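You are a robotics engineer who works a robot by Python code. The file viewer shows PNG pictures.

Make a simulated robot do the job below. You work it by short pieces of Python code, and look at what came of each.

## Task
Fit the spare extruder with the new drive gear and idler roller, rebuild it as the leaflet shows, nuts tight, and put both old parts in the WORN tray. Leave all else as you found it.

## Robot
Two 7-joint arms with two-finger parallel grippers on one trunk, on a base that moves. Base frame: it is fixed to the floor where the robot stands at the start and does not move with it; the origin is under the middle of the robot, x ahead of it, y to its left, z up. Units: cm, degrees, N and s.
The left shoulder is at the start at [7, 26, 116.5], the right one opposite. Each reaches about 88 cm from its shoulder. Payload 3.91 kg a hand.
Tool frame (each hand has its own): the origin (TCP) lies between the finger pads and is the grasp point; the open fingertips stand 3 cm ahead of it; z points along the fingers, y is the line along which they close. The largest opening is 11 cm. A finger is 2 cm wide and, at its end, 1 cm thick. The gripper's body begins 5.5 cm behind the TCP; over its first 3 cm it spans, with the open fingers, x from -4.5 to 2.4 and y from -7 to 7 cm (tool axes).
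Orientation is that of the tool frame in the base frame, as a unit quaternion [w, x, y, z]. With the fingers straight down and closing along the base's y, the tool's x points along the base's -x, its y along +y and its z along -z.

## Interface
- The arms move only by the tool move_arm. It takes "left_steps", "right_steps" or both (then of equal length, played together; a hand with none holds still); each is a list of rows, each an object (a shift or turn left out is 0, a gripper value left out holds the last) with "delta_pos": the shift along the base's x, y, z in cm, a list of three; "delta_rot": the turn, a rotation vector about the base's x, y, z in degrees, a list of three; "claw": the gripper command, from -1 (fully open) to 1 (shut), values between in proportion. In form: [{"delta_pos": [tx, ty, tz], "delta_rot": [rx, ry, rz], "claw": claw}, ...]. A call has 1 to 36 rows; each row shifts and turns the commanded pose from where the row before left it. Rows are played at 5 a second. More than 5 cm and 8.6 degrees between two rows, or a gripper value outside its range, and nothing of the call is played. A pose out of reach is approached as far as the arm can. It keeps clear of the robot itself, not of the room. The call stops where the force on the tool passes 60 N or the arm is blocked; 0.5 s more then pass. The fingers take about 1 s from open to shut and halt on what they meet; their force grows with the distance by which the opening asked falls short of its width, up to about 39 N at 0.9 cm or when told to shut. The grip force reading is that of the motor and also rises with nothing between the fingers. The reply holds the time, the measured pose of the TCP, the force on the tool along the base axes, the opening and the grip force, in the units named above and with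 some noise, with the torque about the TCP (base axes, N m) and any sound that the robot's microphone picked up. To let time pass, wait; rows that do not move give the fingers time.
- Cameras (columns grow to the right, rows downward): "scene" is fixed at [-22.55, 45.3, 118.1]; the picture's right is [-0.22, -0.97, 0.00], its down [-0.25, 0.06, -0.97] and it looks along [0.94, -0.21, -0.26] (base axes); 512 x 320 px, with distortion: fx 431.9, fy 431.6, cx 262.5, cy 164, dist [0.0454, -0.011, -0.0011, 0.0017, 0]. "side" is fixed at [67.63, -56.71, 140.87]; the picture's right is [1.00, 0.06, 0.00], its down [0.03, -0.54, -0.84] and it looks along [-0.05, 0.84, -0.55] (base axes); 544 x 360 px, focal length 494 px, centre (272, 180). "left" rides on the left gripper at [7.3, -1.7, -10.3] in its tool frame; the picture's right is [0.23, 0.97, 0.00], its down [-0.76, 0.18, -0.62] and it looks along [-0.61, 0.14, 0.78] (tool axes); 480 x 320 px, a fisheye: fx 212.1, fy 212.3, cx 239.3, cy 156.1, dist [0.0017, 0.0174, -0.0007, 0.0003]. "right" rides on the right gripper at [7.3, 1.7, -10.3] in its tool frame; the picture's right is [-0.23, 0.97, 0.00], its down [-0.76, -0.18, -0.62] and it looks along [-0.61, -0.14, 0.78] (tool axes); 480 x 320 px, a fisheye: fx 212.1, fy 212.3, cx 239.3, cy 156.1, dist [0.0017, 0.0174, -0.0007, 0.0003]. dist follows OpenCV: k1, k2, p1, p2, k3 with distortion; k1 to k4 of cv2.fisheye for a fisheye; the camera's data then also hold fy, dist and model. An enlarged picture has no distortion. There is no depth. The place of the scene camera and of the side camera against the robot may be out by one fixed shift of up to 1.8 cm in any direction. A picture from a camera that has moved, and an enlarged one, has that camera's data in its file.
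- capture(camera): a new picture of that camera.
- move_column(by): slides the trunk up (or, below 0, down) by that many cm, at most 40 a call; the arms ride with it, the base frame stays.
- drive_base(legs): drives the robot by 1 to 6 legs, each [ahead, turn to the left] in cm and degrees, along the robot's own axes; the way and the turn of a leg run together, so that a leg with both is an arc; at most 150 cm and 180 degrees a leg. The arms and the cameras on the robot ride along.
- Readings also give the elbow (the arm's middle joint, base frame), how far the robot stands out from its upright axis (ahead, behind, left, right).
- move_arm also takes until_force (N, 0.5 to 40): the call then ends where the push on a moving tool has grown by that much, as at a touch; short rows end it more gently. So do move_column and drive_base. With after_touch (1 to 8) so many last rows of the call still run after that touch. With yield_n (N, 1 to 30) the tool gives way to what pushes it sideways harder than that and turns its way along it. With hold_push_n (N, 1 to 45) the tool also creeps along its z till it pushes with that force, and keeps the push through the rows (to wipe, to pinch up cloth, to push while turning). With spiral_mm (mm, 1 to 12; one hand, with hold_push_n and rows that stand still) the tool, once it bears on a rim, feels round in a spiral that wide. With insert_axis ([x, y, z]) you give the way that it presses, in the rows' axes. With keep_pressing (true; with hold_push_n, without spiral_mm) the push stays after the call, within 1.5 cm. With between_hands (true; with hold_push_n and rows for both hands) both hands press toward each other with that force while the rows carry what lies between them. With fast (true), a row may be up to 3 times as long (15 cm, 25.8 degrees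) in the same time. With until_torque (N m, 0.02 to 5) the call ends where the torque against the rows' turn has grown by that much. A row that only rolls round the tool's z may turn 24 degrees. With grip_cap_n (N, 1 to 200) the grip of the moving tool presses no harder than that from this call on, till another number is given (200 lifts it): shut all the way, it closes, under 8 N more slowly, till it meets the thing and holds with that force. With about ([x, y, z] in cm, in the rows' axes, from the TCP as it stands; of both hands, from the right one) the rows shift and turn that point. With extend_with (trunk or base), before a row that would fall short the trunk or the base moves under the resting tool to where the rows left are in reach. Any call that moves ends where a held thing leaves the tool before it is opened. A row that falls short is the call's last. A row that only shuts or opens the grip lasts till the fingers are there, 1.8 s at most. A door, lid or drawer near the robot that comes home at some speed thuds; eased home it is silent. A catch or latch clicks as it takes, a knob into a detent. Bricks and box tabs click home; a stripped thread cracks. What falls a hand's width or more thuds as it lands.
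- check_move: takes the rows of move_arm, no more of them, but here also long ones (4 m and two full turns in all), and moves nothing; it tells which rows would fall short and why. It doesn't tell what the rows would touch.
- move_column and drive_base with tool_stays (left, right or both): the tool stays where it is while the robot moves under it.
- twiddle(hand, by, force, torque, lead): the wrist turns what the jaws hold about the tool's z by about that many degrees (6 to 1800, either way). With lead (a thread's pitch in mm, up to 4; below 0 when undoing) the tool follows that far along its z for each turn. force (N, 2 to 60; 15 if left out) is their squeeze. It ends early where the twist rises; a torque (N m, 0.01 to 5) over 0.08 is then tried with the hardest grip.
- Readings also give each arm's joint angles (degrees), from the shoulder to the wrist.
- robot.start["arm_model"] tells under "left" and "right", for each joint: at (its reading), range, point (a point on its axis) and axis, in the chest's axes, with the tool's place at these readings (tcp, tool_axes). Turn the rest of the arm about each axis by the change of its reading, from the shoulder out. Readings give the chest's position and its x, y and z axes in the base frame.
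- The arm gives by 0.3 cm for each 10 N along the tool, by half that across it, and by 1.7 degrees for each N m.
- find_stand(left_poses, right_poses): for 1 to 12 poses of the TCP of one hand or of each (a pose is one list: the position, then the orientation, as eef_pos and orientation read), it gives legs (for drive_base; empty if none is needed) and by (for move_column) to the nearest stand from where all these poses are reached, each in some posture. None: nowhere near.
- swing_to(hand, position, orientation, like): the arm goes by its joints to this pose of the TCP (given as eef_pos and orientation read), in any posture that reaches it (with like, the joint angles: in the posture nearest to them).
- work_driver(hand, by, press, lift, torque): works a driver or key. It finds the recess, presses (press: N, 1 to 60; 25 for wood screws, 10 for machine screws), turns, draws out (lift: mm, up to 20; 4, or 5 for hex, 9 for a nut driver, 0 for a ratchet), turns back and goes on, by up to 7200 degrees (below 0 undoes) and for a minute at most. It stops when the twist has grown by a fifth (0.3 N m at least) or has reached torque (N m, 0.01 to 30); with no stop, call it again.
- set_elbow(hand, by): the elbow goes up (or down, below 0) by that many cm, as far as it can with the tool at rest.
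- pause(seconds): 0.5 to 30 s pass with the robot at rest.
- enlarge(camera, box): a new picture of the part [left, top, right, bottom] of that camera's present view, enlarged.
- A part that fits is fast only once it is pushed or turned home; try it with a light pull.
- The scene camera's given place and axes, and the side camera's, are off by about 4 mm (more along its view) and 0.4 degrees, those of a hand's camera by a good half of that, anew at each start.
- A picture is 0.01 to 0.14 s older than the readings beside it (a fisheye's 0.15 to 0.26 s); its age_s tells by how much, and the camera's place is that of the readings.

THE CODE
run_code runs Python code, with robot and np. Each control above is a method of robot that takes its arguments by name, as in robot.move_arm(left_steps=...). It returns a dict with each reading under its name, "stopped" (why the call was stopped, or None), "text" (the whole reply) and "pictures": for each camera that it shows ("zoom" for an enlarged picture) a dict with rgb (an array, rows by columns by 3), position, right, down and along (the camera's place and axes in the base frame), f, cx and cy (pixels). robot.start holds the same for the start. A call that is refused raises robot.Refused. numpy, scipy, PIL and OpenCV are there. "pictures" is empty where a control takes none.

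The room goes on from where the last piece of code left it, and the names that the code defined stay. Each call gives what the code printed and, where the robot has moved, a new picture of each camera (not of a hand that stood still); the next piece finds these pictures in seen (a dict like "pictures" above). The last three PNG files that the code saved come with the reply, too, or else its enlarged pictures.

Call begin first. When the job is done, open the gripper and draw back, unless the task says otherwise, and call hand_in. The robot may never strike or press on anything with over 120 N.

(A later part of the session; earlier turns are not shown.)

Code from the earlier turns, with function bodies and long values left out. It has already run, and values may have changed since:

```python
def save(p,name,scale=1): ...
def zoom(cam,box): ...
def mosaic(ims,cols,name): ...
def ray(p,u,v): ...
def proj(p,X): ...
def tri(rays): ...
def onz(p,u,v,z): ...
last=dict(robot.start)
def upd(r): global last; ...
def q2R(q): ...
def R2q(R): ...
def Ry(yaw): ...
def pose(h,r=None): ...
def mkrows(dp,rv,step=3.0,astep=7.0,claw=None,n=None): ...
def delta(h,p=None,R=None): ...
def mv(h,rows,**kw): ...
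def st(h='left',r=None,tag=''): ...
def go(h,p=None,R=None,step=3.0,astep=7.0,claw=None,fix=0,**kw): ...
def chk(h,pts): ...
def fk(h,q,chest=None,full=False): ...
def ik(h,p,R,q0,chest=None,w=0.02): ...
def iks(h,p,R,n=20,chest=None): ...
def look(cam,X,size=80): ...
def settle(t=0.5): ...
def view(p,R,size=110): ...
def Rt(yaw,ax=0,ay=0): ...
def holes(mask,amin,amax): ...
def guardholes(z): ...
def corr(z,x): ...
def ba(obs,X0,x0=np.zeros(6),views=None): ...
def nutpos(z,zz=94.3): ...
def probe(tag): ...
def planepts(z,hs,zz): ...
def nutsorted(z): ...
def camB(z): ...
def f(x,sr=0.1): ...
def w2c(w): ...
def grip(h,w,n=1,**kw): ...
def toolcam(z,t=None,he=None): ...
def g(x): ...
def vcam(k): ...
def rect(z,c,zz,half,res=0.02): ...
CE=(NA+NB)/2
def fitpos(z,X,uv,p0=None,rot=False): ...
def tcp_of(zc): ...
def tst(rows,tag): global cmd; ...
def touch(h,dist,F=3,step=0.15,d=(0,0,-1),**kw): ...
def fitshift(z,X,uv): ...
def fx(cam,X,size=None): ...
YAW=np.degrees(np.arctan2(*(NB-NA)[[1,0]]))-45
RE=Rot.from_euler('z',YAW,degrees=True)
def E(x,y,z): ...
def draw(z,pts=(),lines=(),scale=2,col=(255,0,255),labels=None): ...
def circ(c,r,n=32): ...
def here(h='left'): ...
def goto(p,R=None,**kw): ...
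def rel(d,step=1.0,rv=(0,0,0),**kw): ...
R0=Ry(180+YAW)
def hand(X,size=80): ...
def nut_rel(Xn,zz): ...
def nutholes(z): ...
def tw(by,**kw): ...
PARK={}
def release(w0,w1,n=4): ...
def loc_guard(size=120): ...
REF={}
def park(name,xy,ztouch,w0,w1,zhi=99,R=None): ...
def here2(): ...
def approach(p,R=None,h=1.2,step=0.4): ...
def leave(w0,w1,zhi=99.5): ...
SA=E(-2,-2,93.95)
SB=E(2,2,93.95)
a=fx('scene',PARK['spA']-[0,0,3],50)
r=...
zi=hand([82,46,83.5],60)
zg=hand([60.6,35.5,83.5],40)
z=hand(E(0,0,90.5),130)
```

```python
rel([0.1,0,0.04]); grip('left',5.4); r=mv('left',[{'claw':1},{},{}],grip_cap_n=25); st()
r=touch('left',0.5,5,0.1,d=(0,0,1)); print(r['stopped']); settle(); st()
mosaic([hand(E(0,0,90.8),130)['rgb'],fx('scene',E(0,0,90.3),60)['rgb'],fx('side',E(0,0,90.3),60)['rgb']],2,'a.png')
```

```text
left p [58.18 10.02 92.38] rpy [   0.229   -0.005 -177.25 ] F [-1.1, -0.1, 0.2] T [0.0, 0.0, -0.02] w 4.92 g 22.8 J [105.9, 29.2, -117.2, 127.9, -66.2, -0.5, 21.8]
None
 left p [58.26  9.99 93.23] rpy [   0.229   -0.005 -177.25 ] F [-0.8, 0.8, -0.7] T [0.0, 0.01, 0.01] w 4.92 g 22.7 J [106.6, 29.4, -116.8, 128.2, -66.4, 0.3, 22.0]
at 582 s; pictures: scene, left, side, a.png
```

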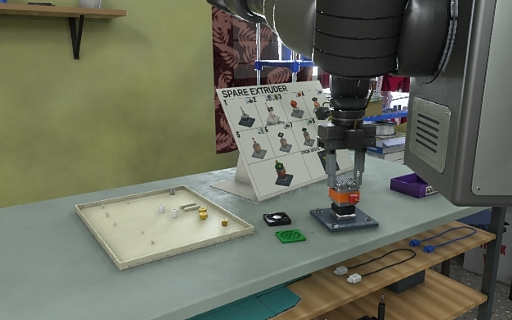

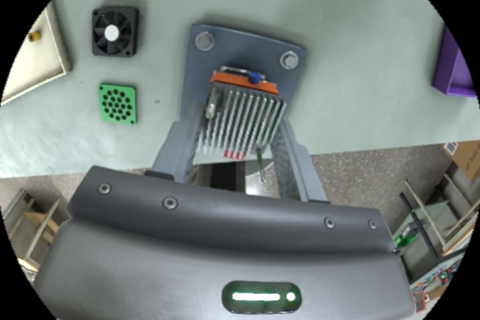

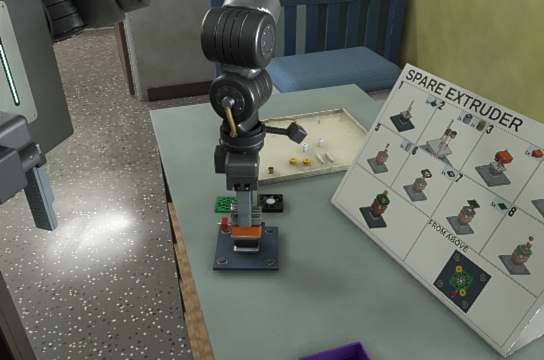

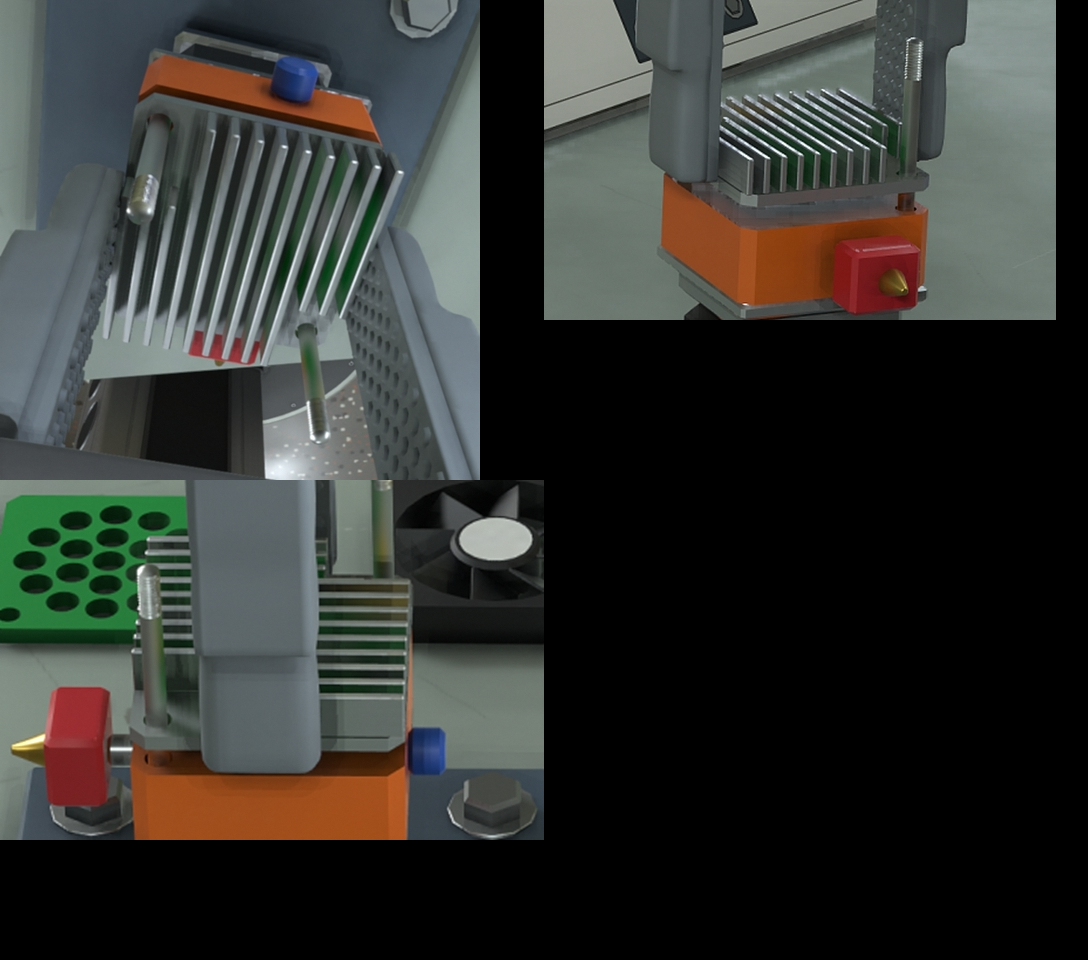

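```python
r=touch('left',4.4,5,0.15,d=(0,0,1)); print(r['stopped']); settle(); st()
REF['hs']=dict(p=here2()[0],hand=hand(E(0,0,95),130),scene=fx('scene',E(0,0,93.5),60),side=fx('side',E(0,0,93.5),60))
c=chk('left',[([68.5,0,99.5],R0),([68.5,0,85],R0),([59.5,-4,85],R0)])
if not r['stopped'] and 'every row' in c['text']:
    if park('hs',(68.5,0),85.1,4.9,6.2,zhi=99.5):
        a=fx('side',PARK['hs']-[0,0,2.5],80)
        leave(4.9,6.2); goto([CE[0],CE[1],99.5],R0); settle()
        REF['ho0']=hand(E(0,0,90),110)
        approach([CE[0],CE[1],90.75],h=2.5)
        mosaic([REF['ho0']['rgb'],hand(E(0,0,89.5),150)['rgb'],a['rgb'],fx('scene',E(0,0,89.5),70)['rgb']],2,'a.png')
```

```text
None
 left p [58.3  10.01 97.59] rpy [   0.226   -0.12  -177.251] F [0.6, -0.3, -0.2] T [-0.02, -0.02, 0.01] w 4.92 g 22.6 J [112.4, 30.0, -114.7, 129.6, -67.5, 6.9, 23.3]
every row is in reach
stopped in row 14 (l left p [68.33  0.33 85.23] rpy [  -0.229    0.006 -177.136] F [-0.3, 0.1, 0.7] T [-0.01, 0.04, 0.0] w 4.92 g 23.3 J [95.8, 12.9, -120.7, 90.3, -60.8, 5.4, 3.8]
err [-0.011  0.149  0.042] [-0.225  0.119 -0.034]
at 610 s; pictures: scene, left, side, a.png
```

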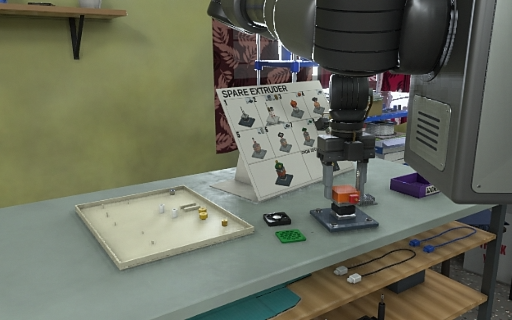

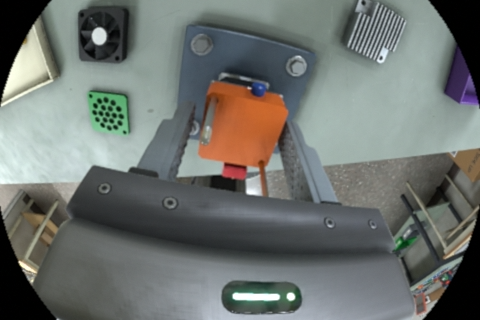

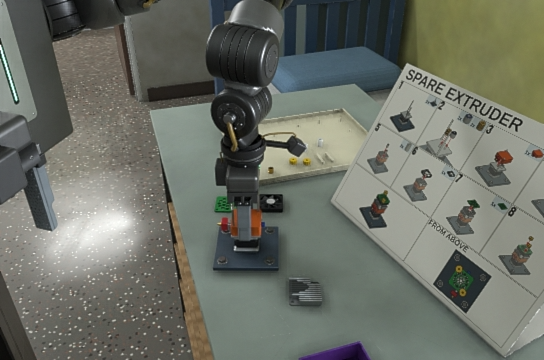

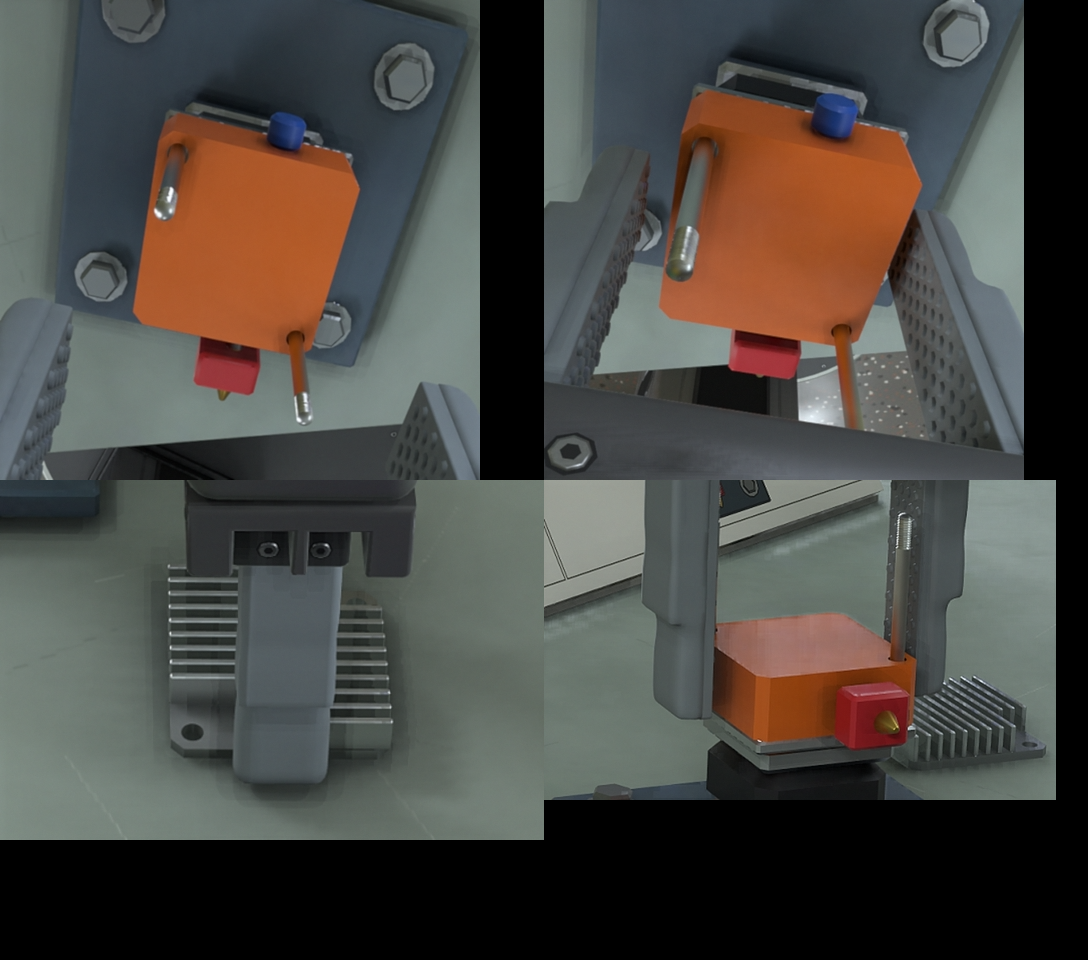

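```python
rel([0,-0.1,0]); grip('left',5.4); r=mv('left',[{'claw':1},{},{}],grip_cap_n=25); st()
r=touch('left',2.2,5,0.1,d=(0,0,1)); print(r['stopped']); settle(); st()
a=fx('scene',E(0,0,89.5),70)
if not r['stopped']:
    r=touch('left',4.8,5,0.15,d=(0,0,1)); print(r['stopped']); settle(); st()
REF['ho']=dict(p=here2()[0],hand=hand(E(0,0,96),150),scene=fx('scene',E(0,0,93.5),60),side=fx('side',E(0,0,93.5),60))
mosaic([REF['ho']['hand']['rgb'],a['rgb'],fx('scene',E(0,0,88.7),50)['rgb'],fx('side',E(0,0,88.7),60)['rgb']],2,'a.png')
```

```text
left p [58.14  9.99 90.53] rpy [   0.224   -0.235 -177.251] F [0.7, -0.6, 0.2] T [-0.03, -0.01, 0.01] w 4.97 g 22.1 J [102.2, 29.2, -116.8, 126.5, -66.7, -3.3, 20.7]
None
 left p [58.24 10.   93.02] rpy [   0.224   -0.235 -177.251] F [-0.2, 0.6, -0.3] T [0.02, -0.03, 0.0] w 4.97 g 22.1 J [105.0, 29.7, -115.3, 127.8, -67.8, -0.1, 21.8]
None
 left p [58.19 10.02 97.71] rpy [   0.224   -0.235 -177.251] F [0.3, -0.2, 0.0] T [0.0, 0.02, -0.03] w 4.97 g 22.3 J [111.8, 30.4, -113.0, 129.8, -68.9, 7.2, 23.5]
at 626 s; pictures: scene, left, side, a.png
```

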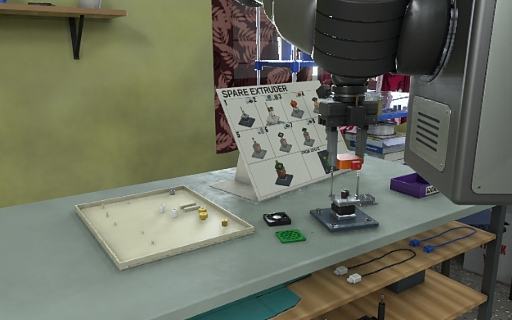

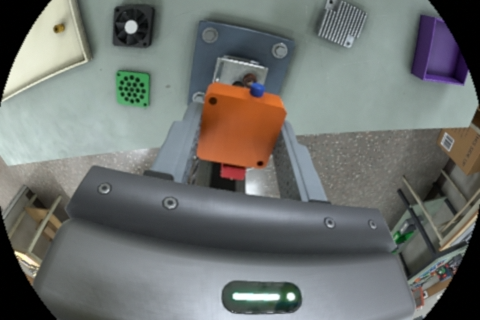

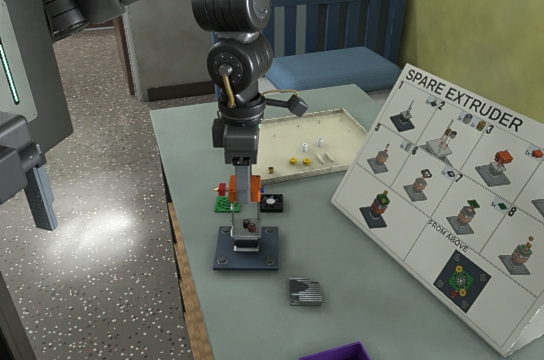

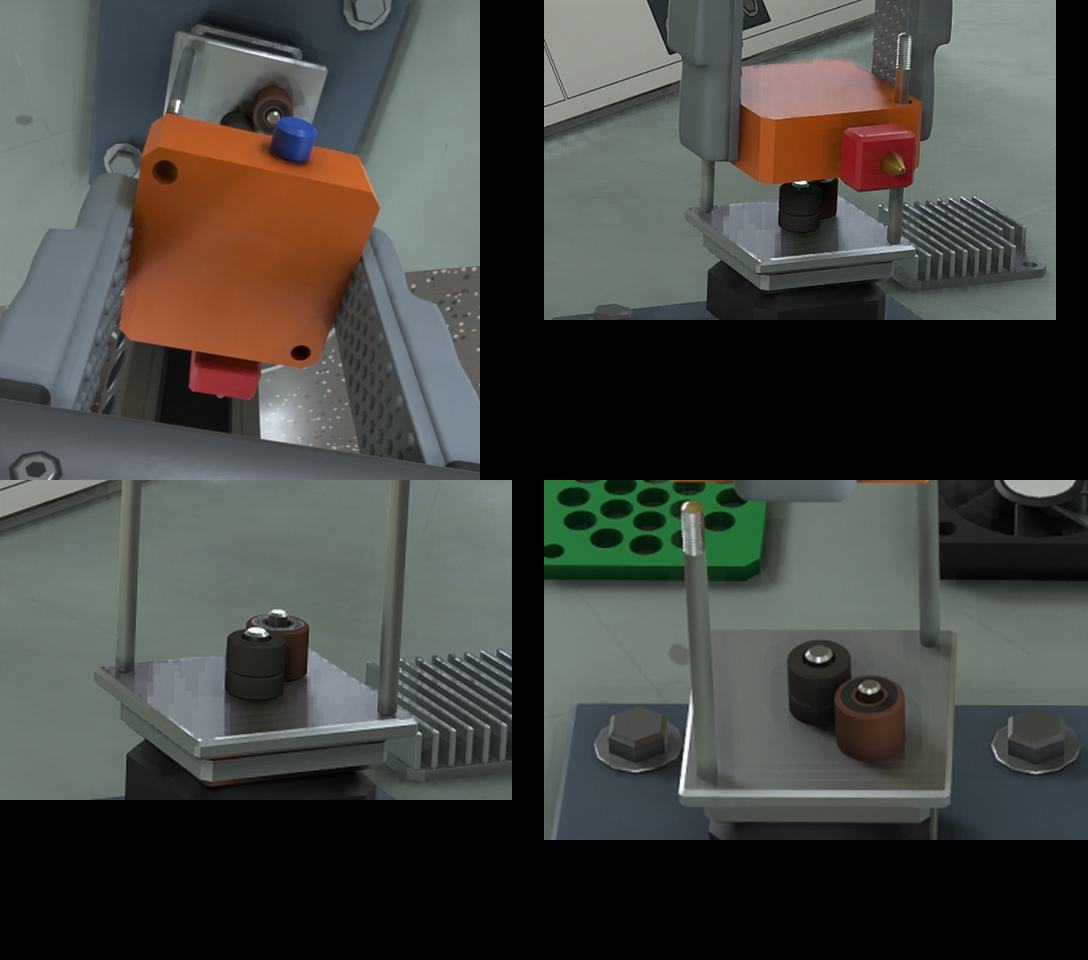

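```python
if park('ho',(60,-4),85.2,4.9,6.2,zhi=99.5):
    a=fx('side',PARK['ho']-[0,0,2],90)
    leave(4.95,6.2,zhi=100); 
    W=[]
    for yaw in(180,135,90,225,270):
        goto([CE[0],CE[1],99.5],Ry(yaw+YAW),astep=8); settle(); W.append(hand(E(0.3,-0.3,88.8),90))
    goto([CE[0],CE[1],99.5],R0,astep=8)
    mosaic([w['rgb'] for w in W]+[a['rgb'][:,:480]],3,'a.png')
```

```text
stopped in row 17 (l left p [60.   -4.24 85.28] rpy [   0.       0.    -177.136] F [-1.5, -0.4, 0.4] T [-0.03, 0.02, 0.03] w 4.97 g 21.4 J [94.5, 7.1, -117.2, 101.6, -62.9, -0.8, 19.8]
at 657 s; pictures: scene, left, side, a.png
```

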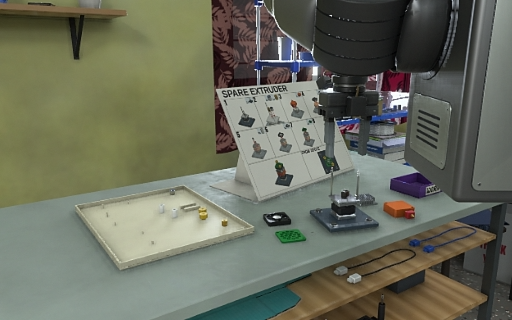

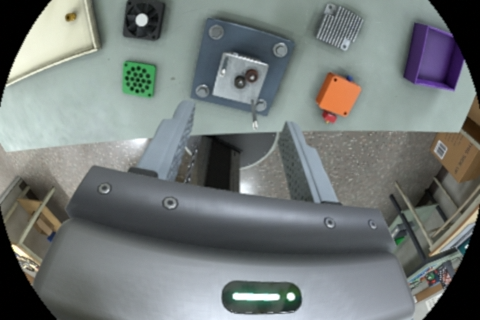

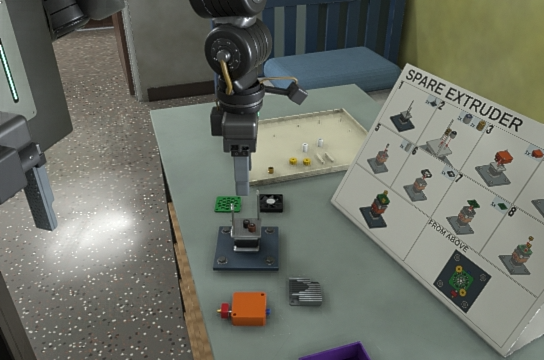

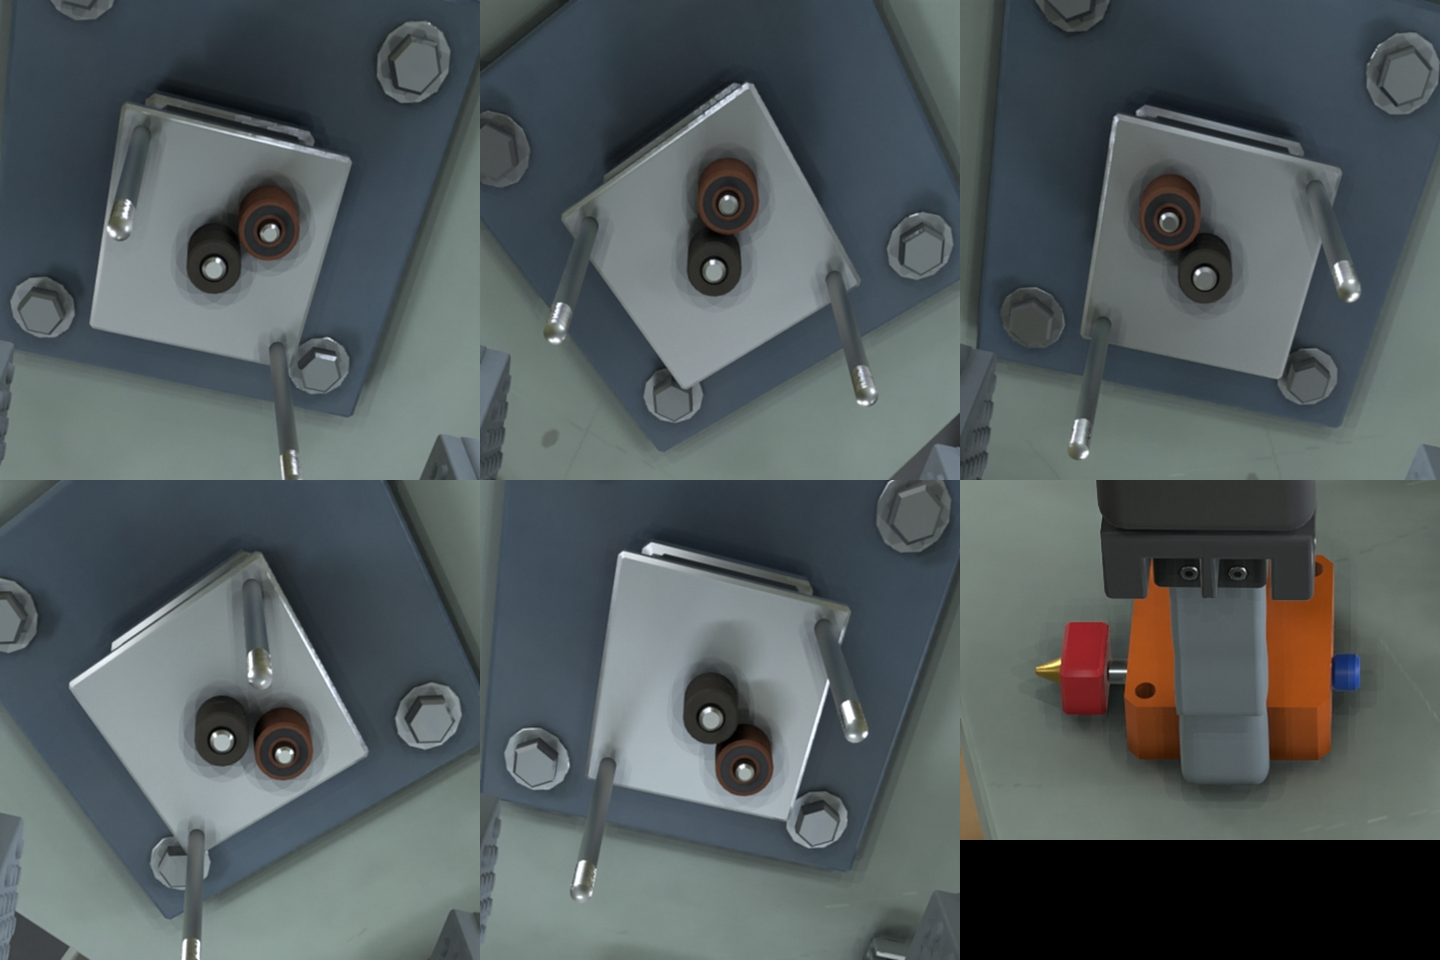

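```python
pg=[(214,269),(235,270),(245,277),(222,261),(230,239)]; pi_=[(270,232),(249,204),(209,222),(285,275),(266,292)]
GP,e=tri([ray(w,*p) for w,p in zip(W,pg)]); print(GP,np.round(e,3),RE.inv().apply(GP-CE))
IP,e=tri([ray(w,*p) for w,p in zip(W,pi_)]); print(IP,np.round(e,3),RE.inv().apply(IP-CE))
a=fx('scene',E(0.5,-0.5,88.7),30); b=fx('side',E(0.5,-0.5,88.7),36)
zs_=np.arange(87.7,89.31,0.2)
ia=draw(a,[E(0,0,q) for q in zs_]+[E(1,-1,q) for q in zs_],[circ(E(0,0,88.9),.6),circ(E(1,-1,88.9),.65)],scale=1)
ib=draw(b,[E(0,0,q) for q in zs_]+[E(1,-1,q) for q in zs_],[circ(E(0,0,88.9),.6),circ(E(1,-1,88.9),.65)],scale=1)
R1=Ry(135+YAW)
c=chk('left',[([64,-8,100],R1),([70,-15,95],R1),([70,-15,86],R1)])
goto([64,-8,100],R1); settle(); zw=hand([70,-15,84],150); st()
mosaic([ia,ib,zw['rgb']],2,'a.png')
```

```text
[58.296 10.096 88.894] [0.106 0.097 0.022 0.088 0.038] [ 0.053 -0.024 -5.336]
[59.36   9.177 88.922] [0.098 0.1   0.038 0.101 0.057] [ 1.071 -0.996 -5.308]
every row is in reach
 left p [ 63.99  -8.14 100.02] rpy [  0.148  -0.066 138.056] F [-0.3, 0.0, 0.3] T [0.02, 0.0, 0.01] w 6.25 g 0.0 J [112.9, 3.3, -115.0, 94.5, -64.7, 21.0, -27.3]
at 659 s; pictures: scene, left, side, a.png
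```

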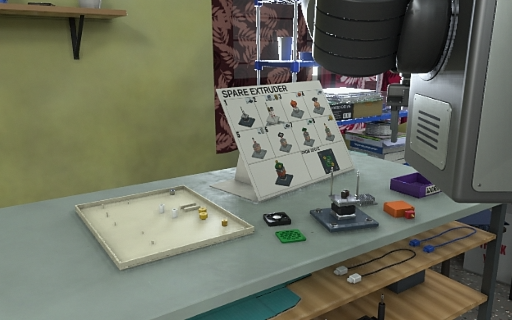

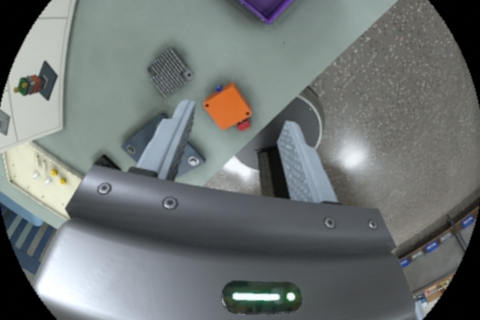

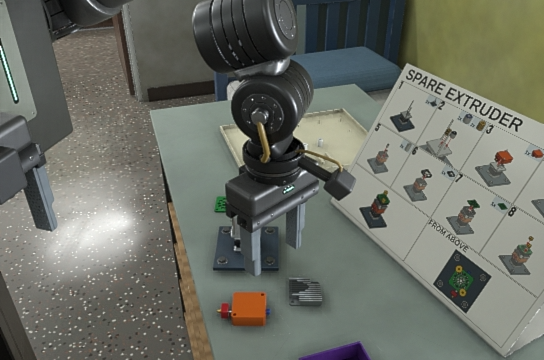

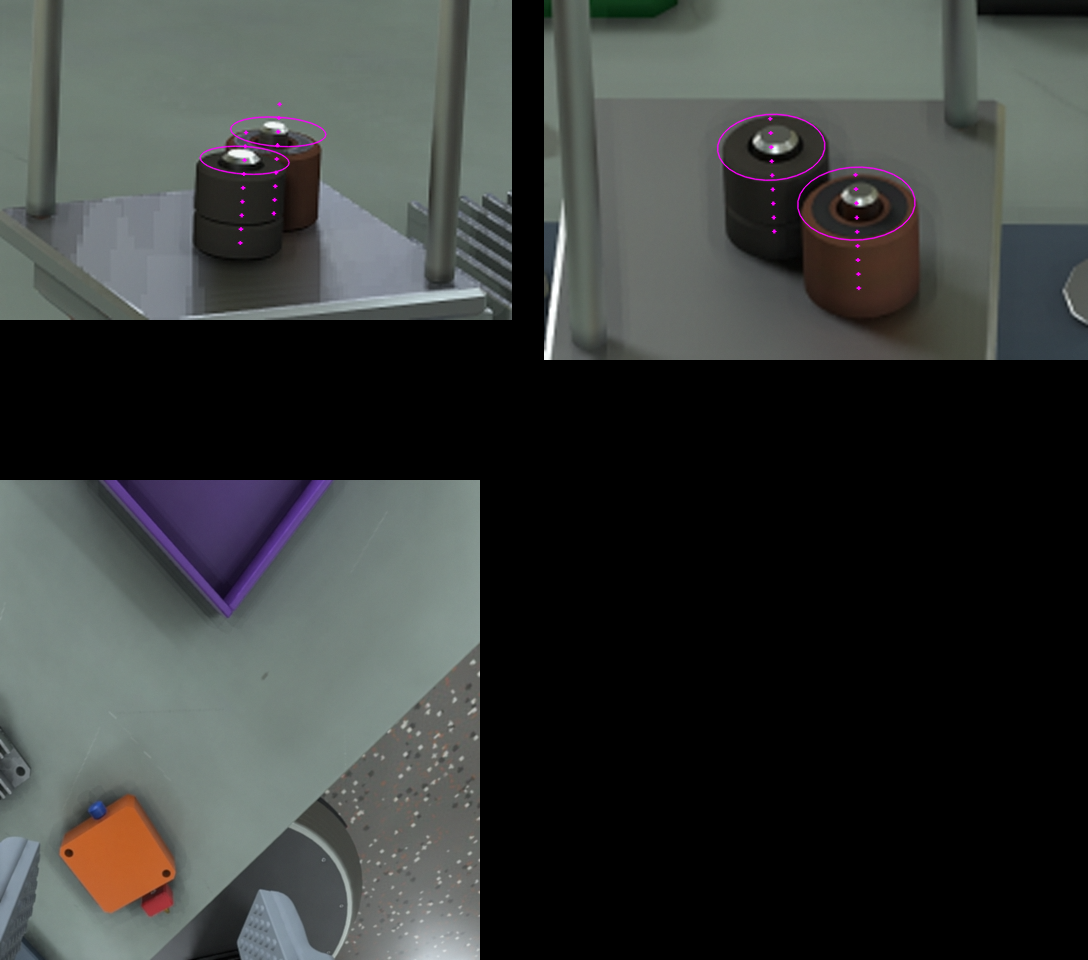

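```python
goto([71,-13,97],R0); settle(); st(); zw=hand([73,-17,84],150); 
goto([71,-13,97],Ry(225)); settle(); st(); zw2=hand([73,-17,84],150)
mosaic([zw['rgb'],zw2['rgb']],2,'a.png')
```

```text
left p [ 70.82 -12.82  97.09] rpy [   0.123    0.341 -177.135] F [-0.3, 0.3, -0.6] T [-0.02, -0.01, -0.01] w 6.25 g 0.1 J [104.4, -6.1, -115.7, 64.7, -70.8, 24.1, -1.7]
 left p [ 71.   -13.2   96.93] rpy [  -0.044   -0.106 -135.078] F [0.3, -0.3, -0.3] T [0.0, 0.03, -0.03] w 6.25 g 0.1 J [103.4, -7.0, -115.0, 62.0, -72.2, 24.2, 38.5]
at 664 s; pictures: scene, left, side, a.png
```

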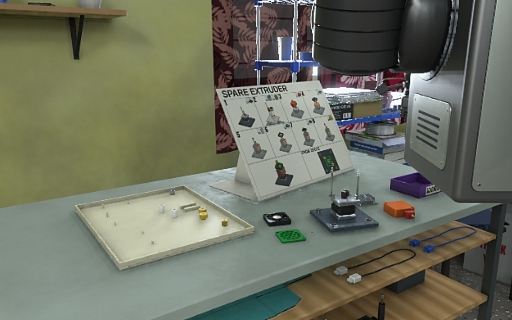

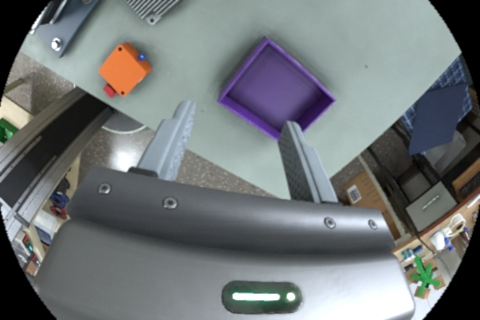

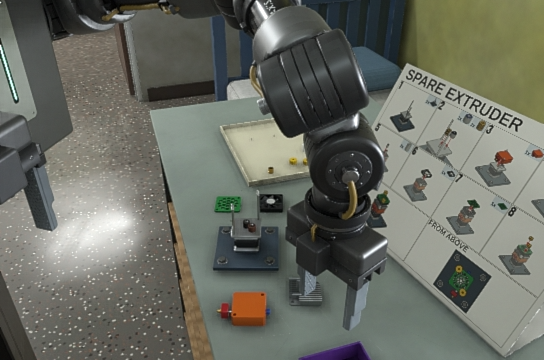

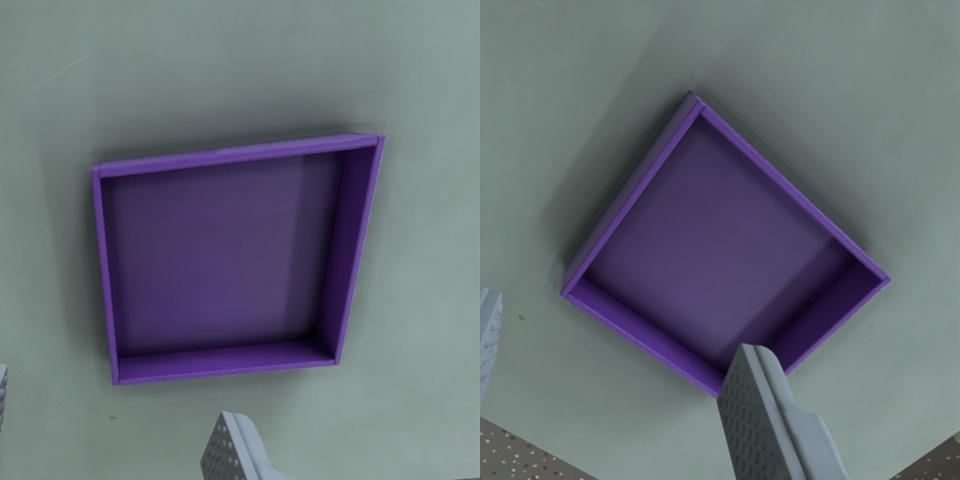

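```python
WC=[tri([ray(zw,*a),ray(zw2,*b)]) for a,b in [((92,170),(217,100)),((385,137),(411,279)),((113,385),(81,294))]]
for w in WC: print(w)
zr=np.mean([w[0][2] for w in WC])
Q=np.array([onz(zw,*p,zr) for p in[(92,170),(385,137),(340,365),(113,385)]]); print(Q,Q.mean(0))
goto([64,-3,100],R1,astep=8); grip('left',2.1)
II=E(1.02,-1.0,0); GG=E(0.02,0,0)
pI=E(1.02+0.15,-1.0-0.15,90.75)
goto([pI[0],pI[1],99.5],R1); goto([pI[0],pI[1],97],R1); 
q=approach(pI+[0,0,1.6],R1,h=3,step=0.8)
z=hand([II[0],II[1],88.7],90); p,R=tcp_of(z)
mosaic([draw(z,lines=[circ([II[0],II[1],88.72],.65),circ([GG[0],GG[1],88.9],.6)],scale=1),fx('scene',E(0,0,90.5),70)['rgb'],fx('side',E(0,0,90.5),90)['rgb']],2,'a.png')
```

```text
(array([ 75.995, -10.764,  85.195]), [0.09938453313143336, 0.09938453313140572])
(array([ 79.936, -20.832,  85.53 ]), [0.13863007666250926, 0.13863007666251642])
(array([ 67.94, -13.88,  85.89]), [0.1157492050456827, 0.1157492050456954])
[[ 75.944 -10.824  85.538]
 [ 79.829 -20.922  85.538]
 [ 71.587 -24.203  85.538]
 [ 67.67  -13.998  85.538]] [ 73.758 -17.487  85.538]
err [-0.077  0.152 -0.154] [-0.22  -0.128 -0.213]
at 673 s; pictures: scene, left, side, a.png
```

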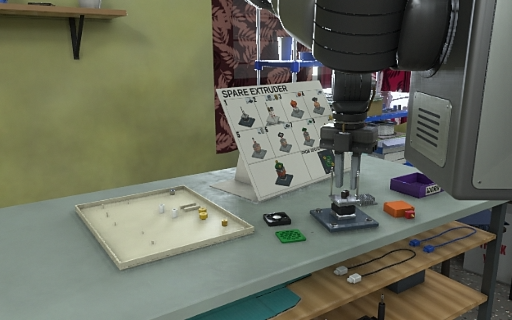

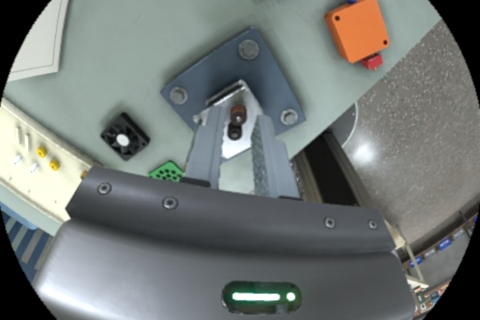

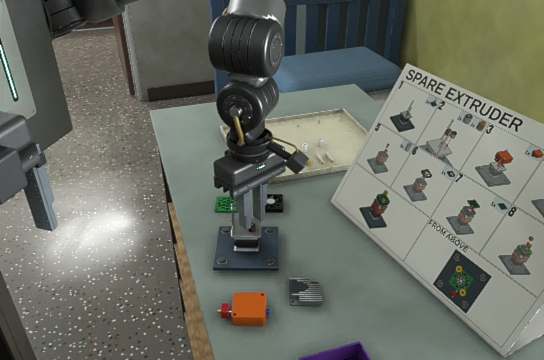

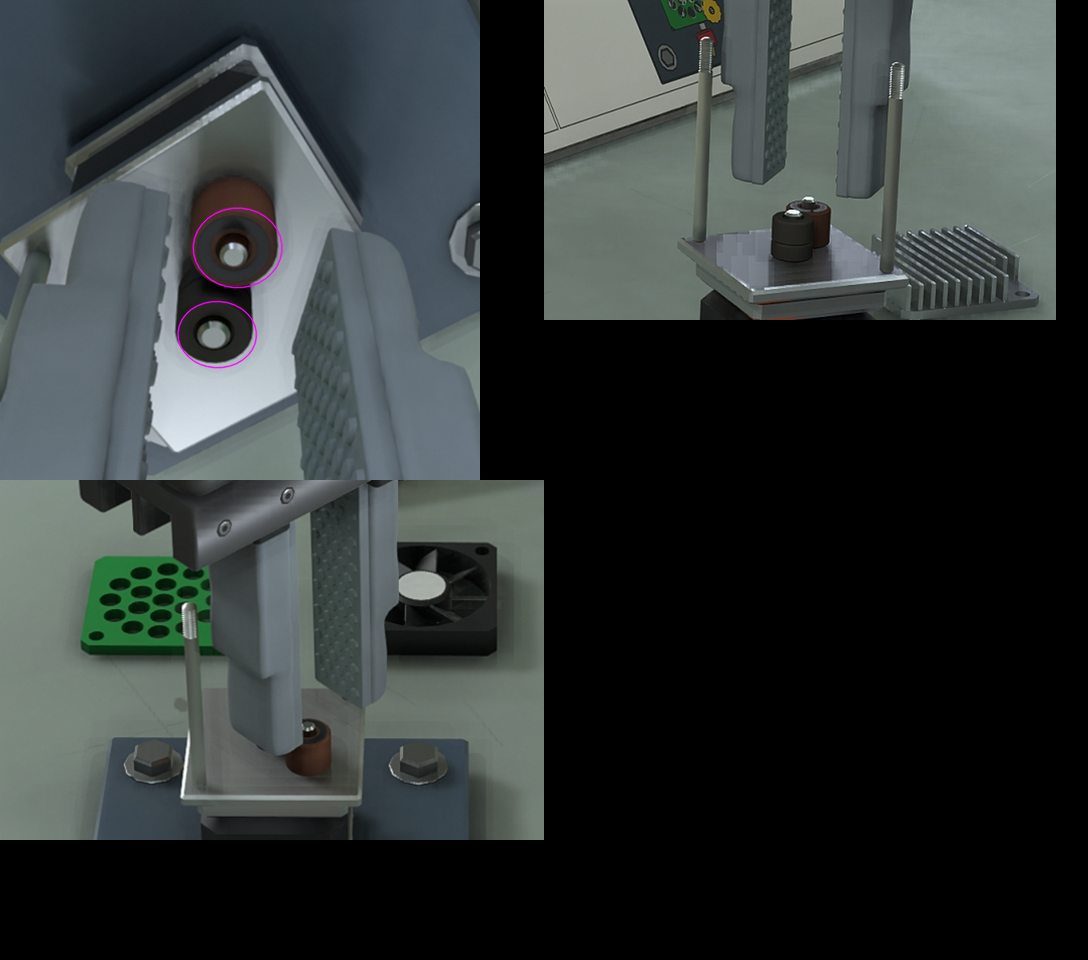

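```python
q,Rq=here2(); rel(pI-[0,0,0.03]-q,0.4); settle(); print(here2()[0]-pI); st()
r=mv('left',[{'claw':1},{},{}],grip_cap_n=15); st()
z=hand([II[0],II[1],88.7],90)
RW=Ry(201)
if 1.1<last['left_width']<1.4:
    r=touch('left',1.8,4,0.1,d=(0,0,1)); print(r['stopped']); settle(); st()
    a=fx('scene',E(0,0,89.5),50)
    if not r['stopped']:
        rel([0,0,6.5],1.0); 
        c=chk('left',[([66,-6,98],RW),([74.0,-15.7,92],RW),([74.0,-15.7,85.4],RW)])
        mosaic([z['rgb'],a['rgb']],2,'a.png')
```

```text
[-0.119 -0.13   0.071]
 left p [59.3   8.8  90.79] rpy [  0.386   0.273 137.654] F [1.2, 0.4, 0.9] T [-0.01, 0.01, -0.04] w 2.05 g 0.1 J [106.4, 25.4, -124.0, 123.4, -59.4, -1.7, -25.5]
 left p [59.37  8.84 90.77] rpy [ -0.017   0.362 137.695] F [3.2, 2.7, 1.1] T [0.01, -0.03, -0.04] w 1.15 g 13.7 J [106.4, 25.2, -124.0, 123.4, -59.5, -1.9, -25.3]
None
 left p [59.3   8.85 92.57] rpy [  0.024   0.255 137.653] F [0.0, -0.5, 0.3] T [-0.04, -0.02, 0.04] w 1.15 g 13.7 J [108.6, 25.8, -122.9, 124.4, -60.4, 0.4, -24.7]
every row is in reach
at 683 s; pictures: scene, left, side, a.png
```

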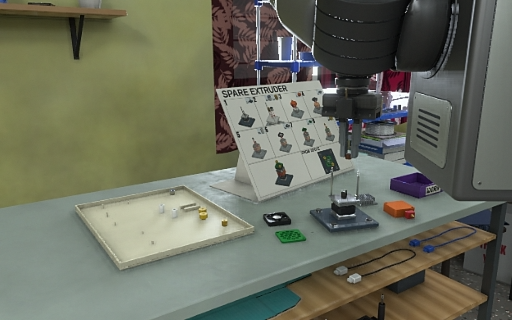

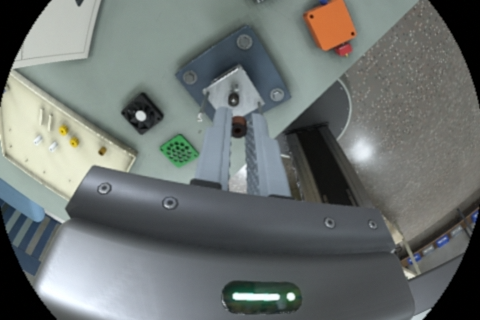

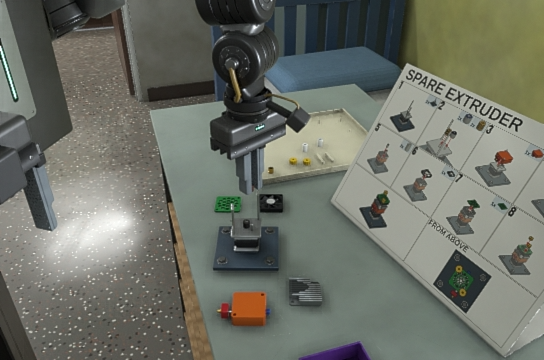

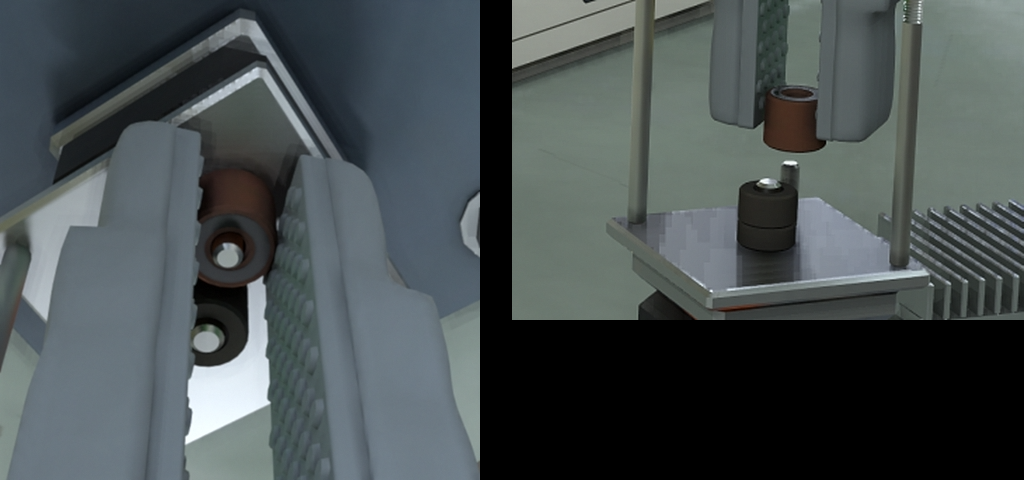

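```python
def toworn(name,xy):
    goto([66,-6,98],RW,step=2); goto([xy[0],xy[1],92],RW,step=2); goto([xy[0],xy[1],87.0],RW,step=1.5); settle(); st()
    r=touch('left',2.2,2,0.07); settle(); st(tag=str(r['stopped'])[:20])
    if r['stopped'] and here()[2]<86.2:
        PARK[name]=here().copy(); release(1.2,2.2); rel([0,0,2],0.5); rel([0,0,6],2); settle(); return hand([73.3,-17,83],110)
zz=toworn('oldI',(74.0,-15.7))
if zz is not None:
    goto([66,-6,99],R1,step=2.5); grip('left',1.75)
    pG=E(0.02,0,90.8)
    goto([pG[0],pG[1],99.5],R1); 
    q=approach([pG[0],pG[1],97.0],R1,h=1.5,step=0.5); st()
    z=hand(E(0,0,91),130)
    mosaic([zz['rgb'],z['rgb'],fx('scene',E(0,0,93),60)['rgb'],fx('side',E(0,0,93),70)['rgb']],2,'a.png')
```

```text
left p [ 73.82 -15.89  87.12] rpy [  -0.163    0.38  -159.134] F [0.2, 0.0, 0.7] T [-0.02, -0.04, 0.03] w 1.15 g 14.1 J [91.7, -18.8, -133.0, 37.5, -61.5, 34.0, 9.2]
stopped in row 22 (l left p [ 73.81 -16.1   85.72] rpy [  -0.493   -0.142 -159.021] F [-0.6, 0.1, 1.0] T [-0.01, 0.01, 0.0] w 1.15 g 14.2 J [89.5, -20.3, -135.9, 33.9, -60.4, 36.3, 8.8]
err [-0.054 -0.152 -0.177] [ 0.005 -0.117 -0.158]
 left p [58.1   9.93 96.87] rpy [ -0.041   0.107 137.695] F [-0.8, -0.1, 0.4] T [0.01, 0.0, -0.03] w 1.8 g 0.1 J [118.6, 25.4, -127.2, 129.7, -55.9, 5.6, -21.1]
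at 706 s; pictures: scene, left, side, a.png
```

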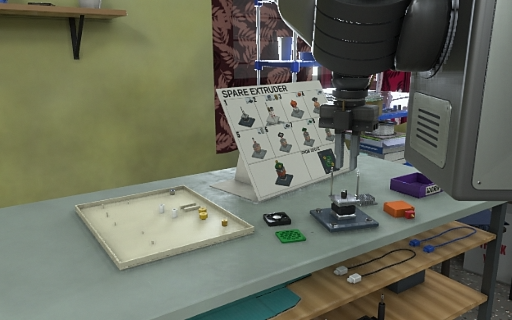

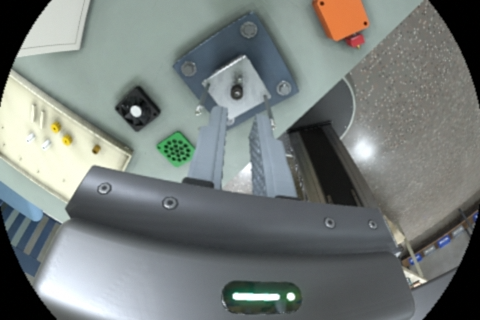

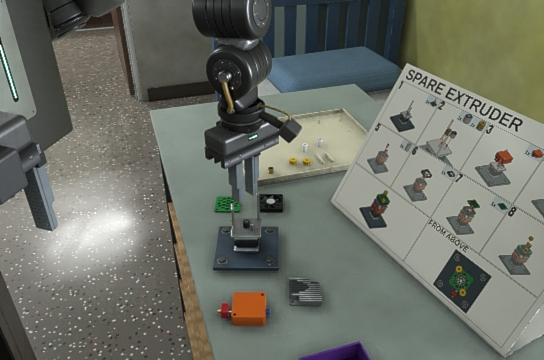

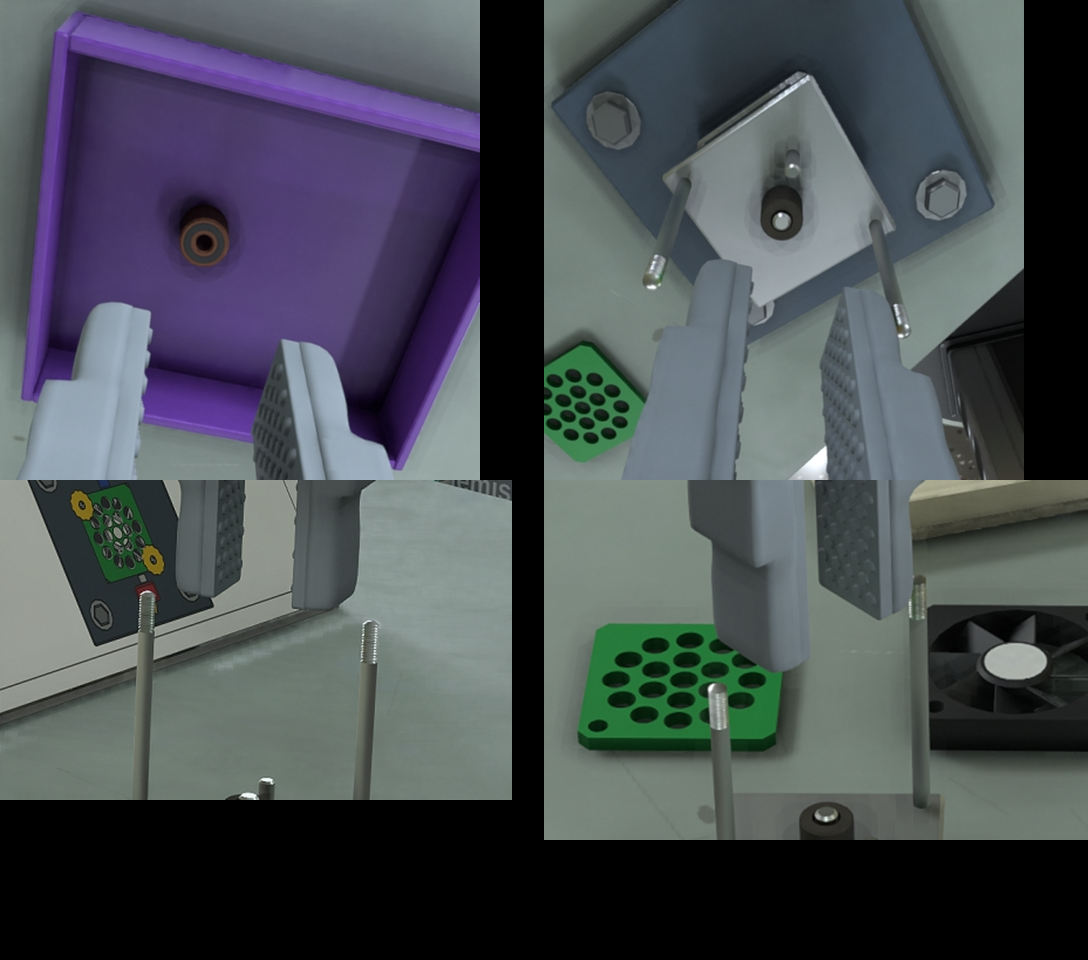

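```python
def descend(p,R,F=3,step=0.25):
    q,Rq=here2(); d=np.array(p)-q; rv=(R*Rq.inv()).as_rotvec(degrees=True)
    rows=mkrows(d,rv,step); r=upd(robot.move_arm(left_steps=rows[:36],until_force=F)); settle()
    q,Rq=here2(); print('desc err',q-p,(Rq*R.inv()).as_rotvec(degrees=True).round(2),last['left_mean force'],str(r['stopped'])[:30]); return r
r=descend([pG[0],pG[1],95],R1)
if not r['stopped']: r=descend([pG[0],pG[1],92.3],R1)
z=hand(E(0,0,88.9),90)
if not r['stopped']: r=descend(pG,R1)
z2=hand(E(0,0,88.9),90)
mosaic([draw(z,lines=[circ(E(0.02,0,88.9),.6)],scale=1),z2['rgb'],fx('scene',E(0,0,91),75)['rgb'],fx('side',E(0,0,91),90)['rgb']],2,'a.png')
```

```text
desc err [-0.093  0.     0.187] [ 0.16  0.03 -0.12] [0.32, -0.14, -0.3] None
desc err [ 0.061 -0.081 -0.197] [-0.05 -0.01  0.34] [0.04, 0.13, -0.02] None
desc err [-0.006  0.177  0.201] [-0.01 -0.07 -0.08] [-0.2, -0.19, 0.26] None
at 714 s; pictures: scene, left, side, a.png
```

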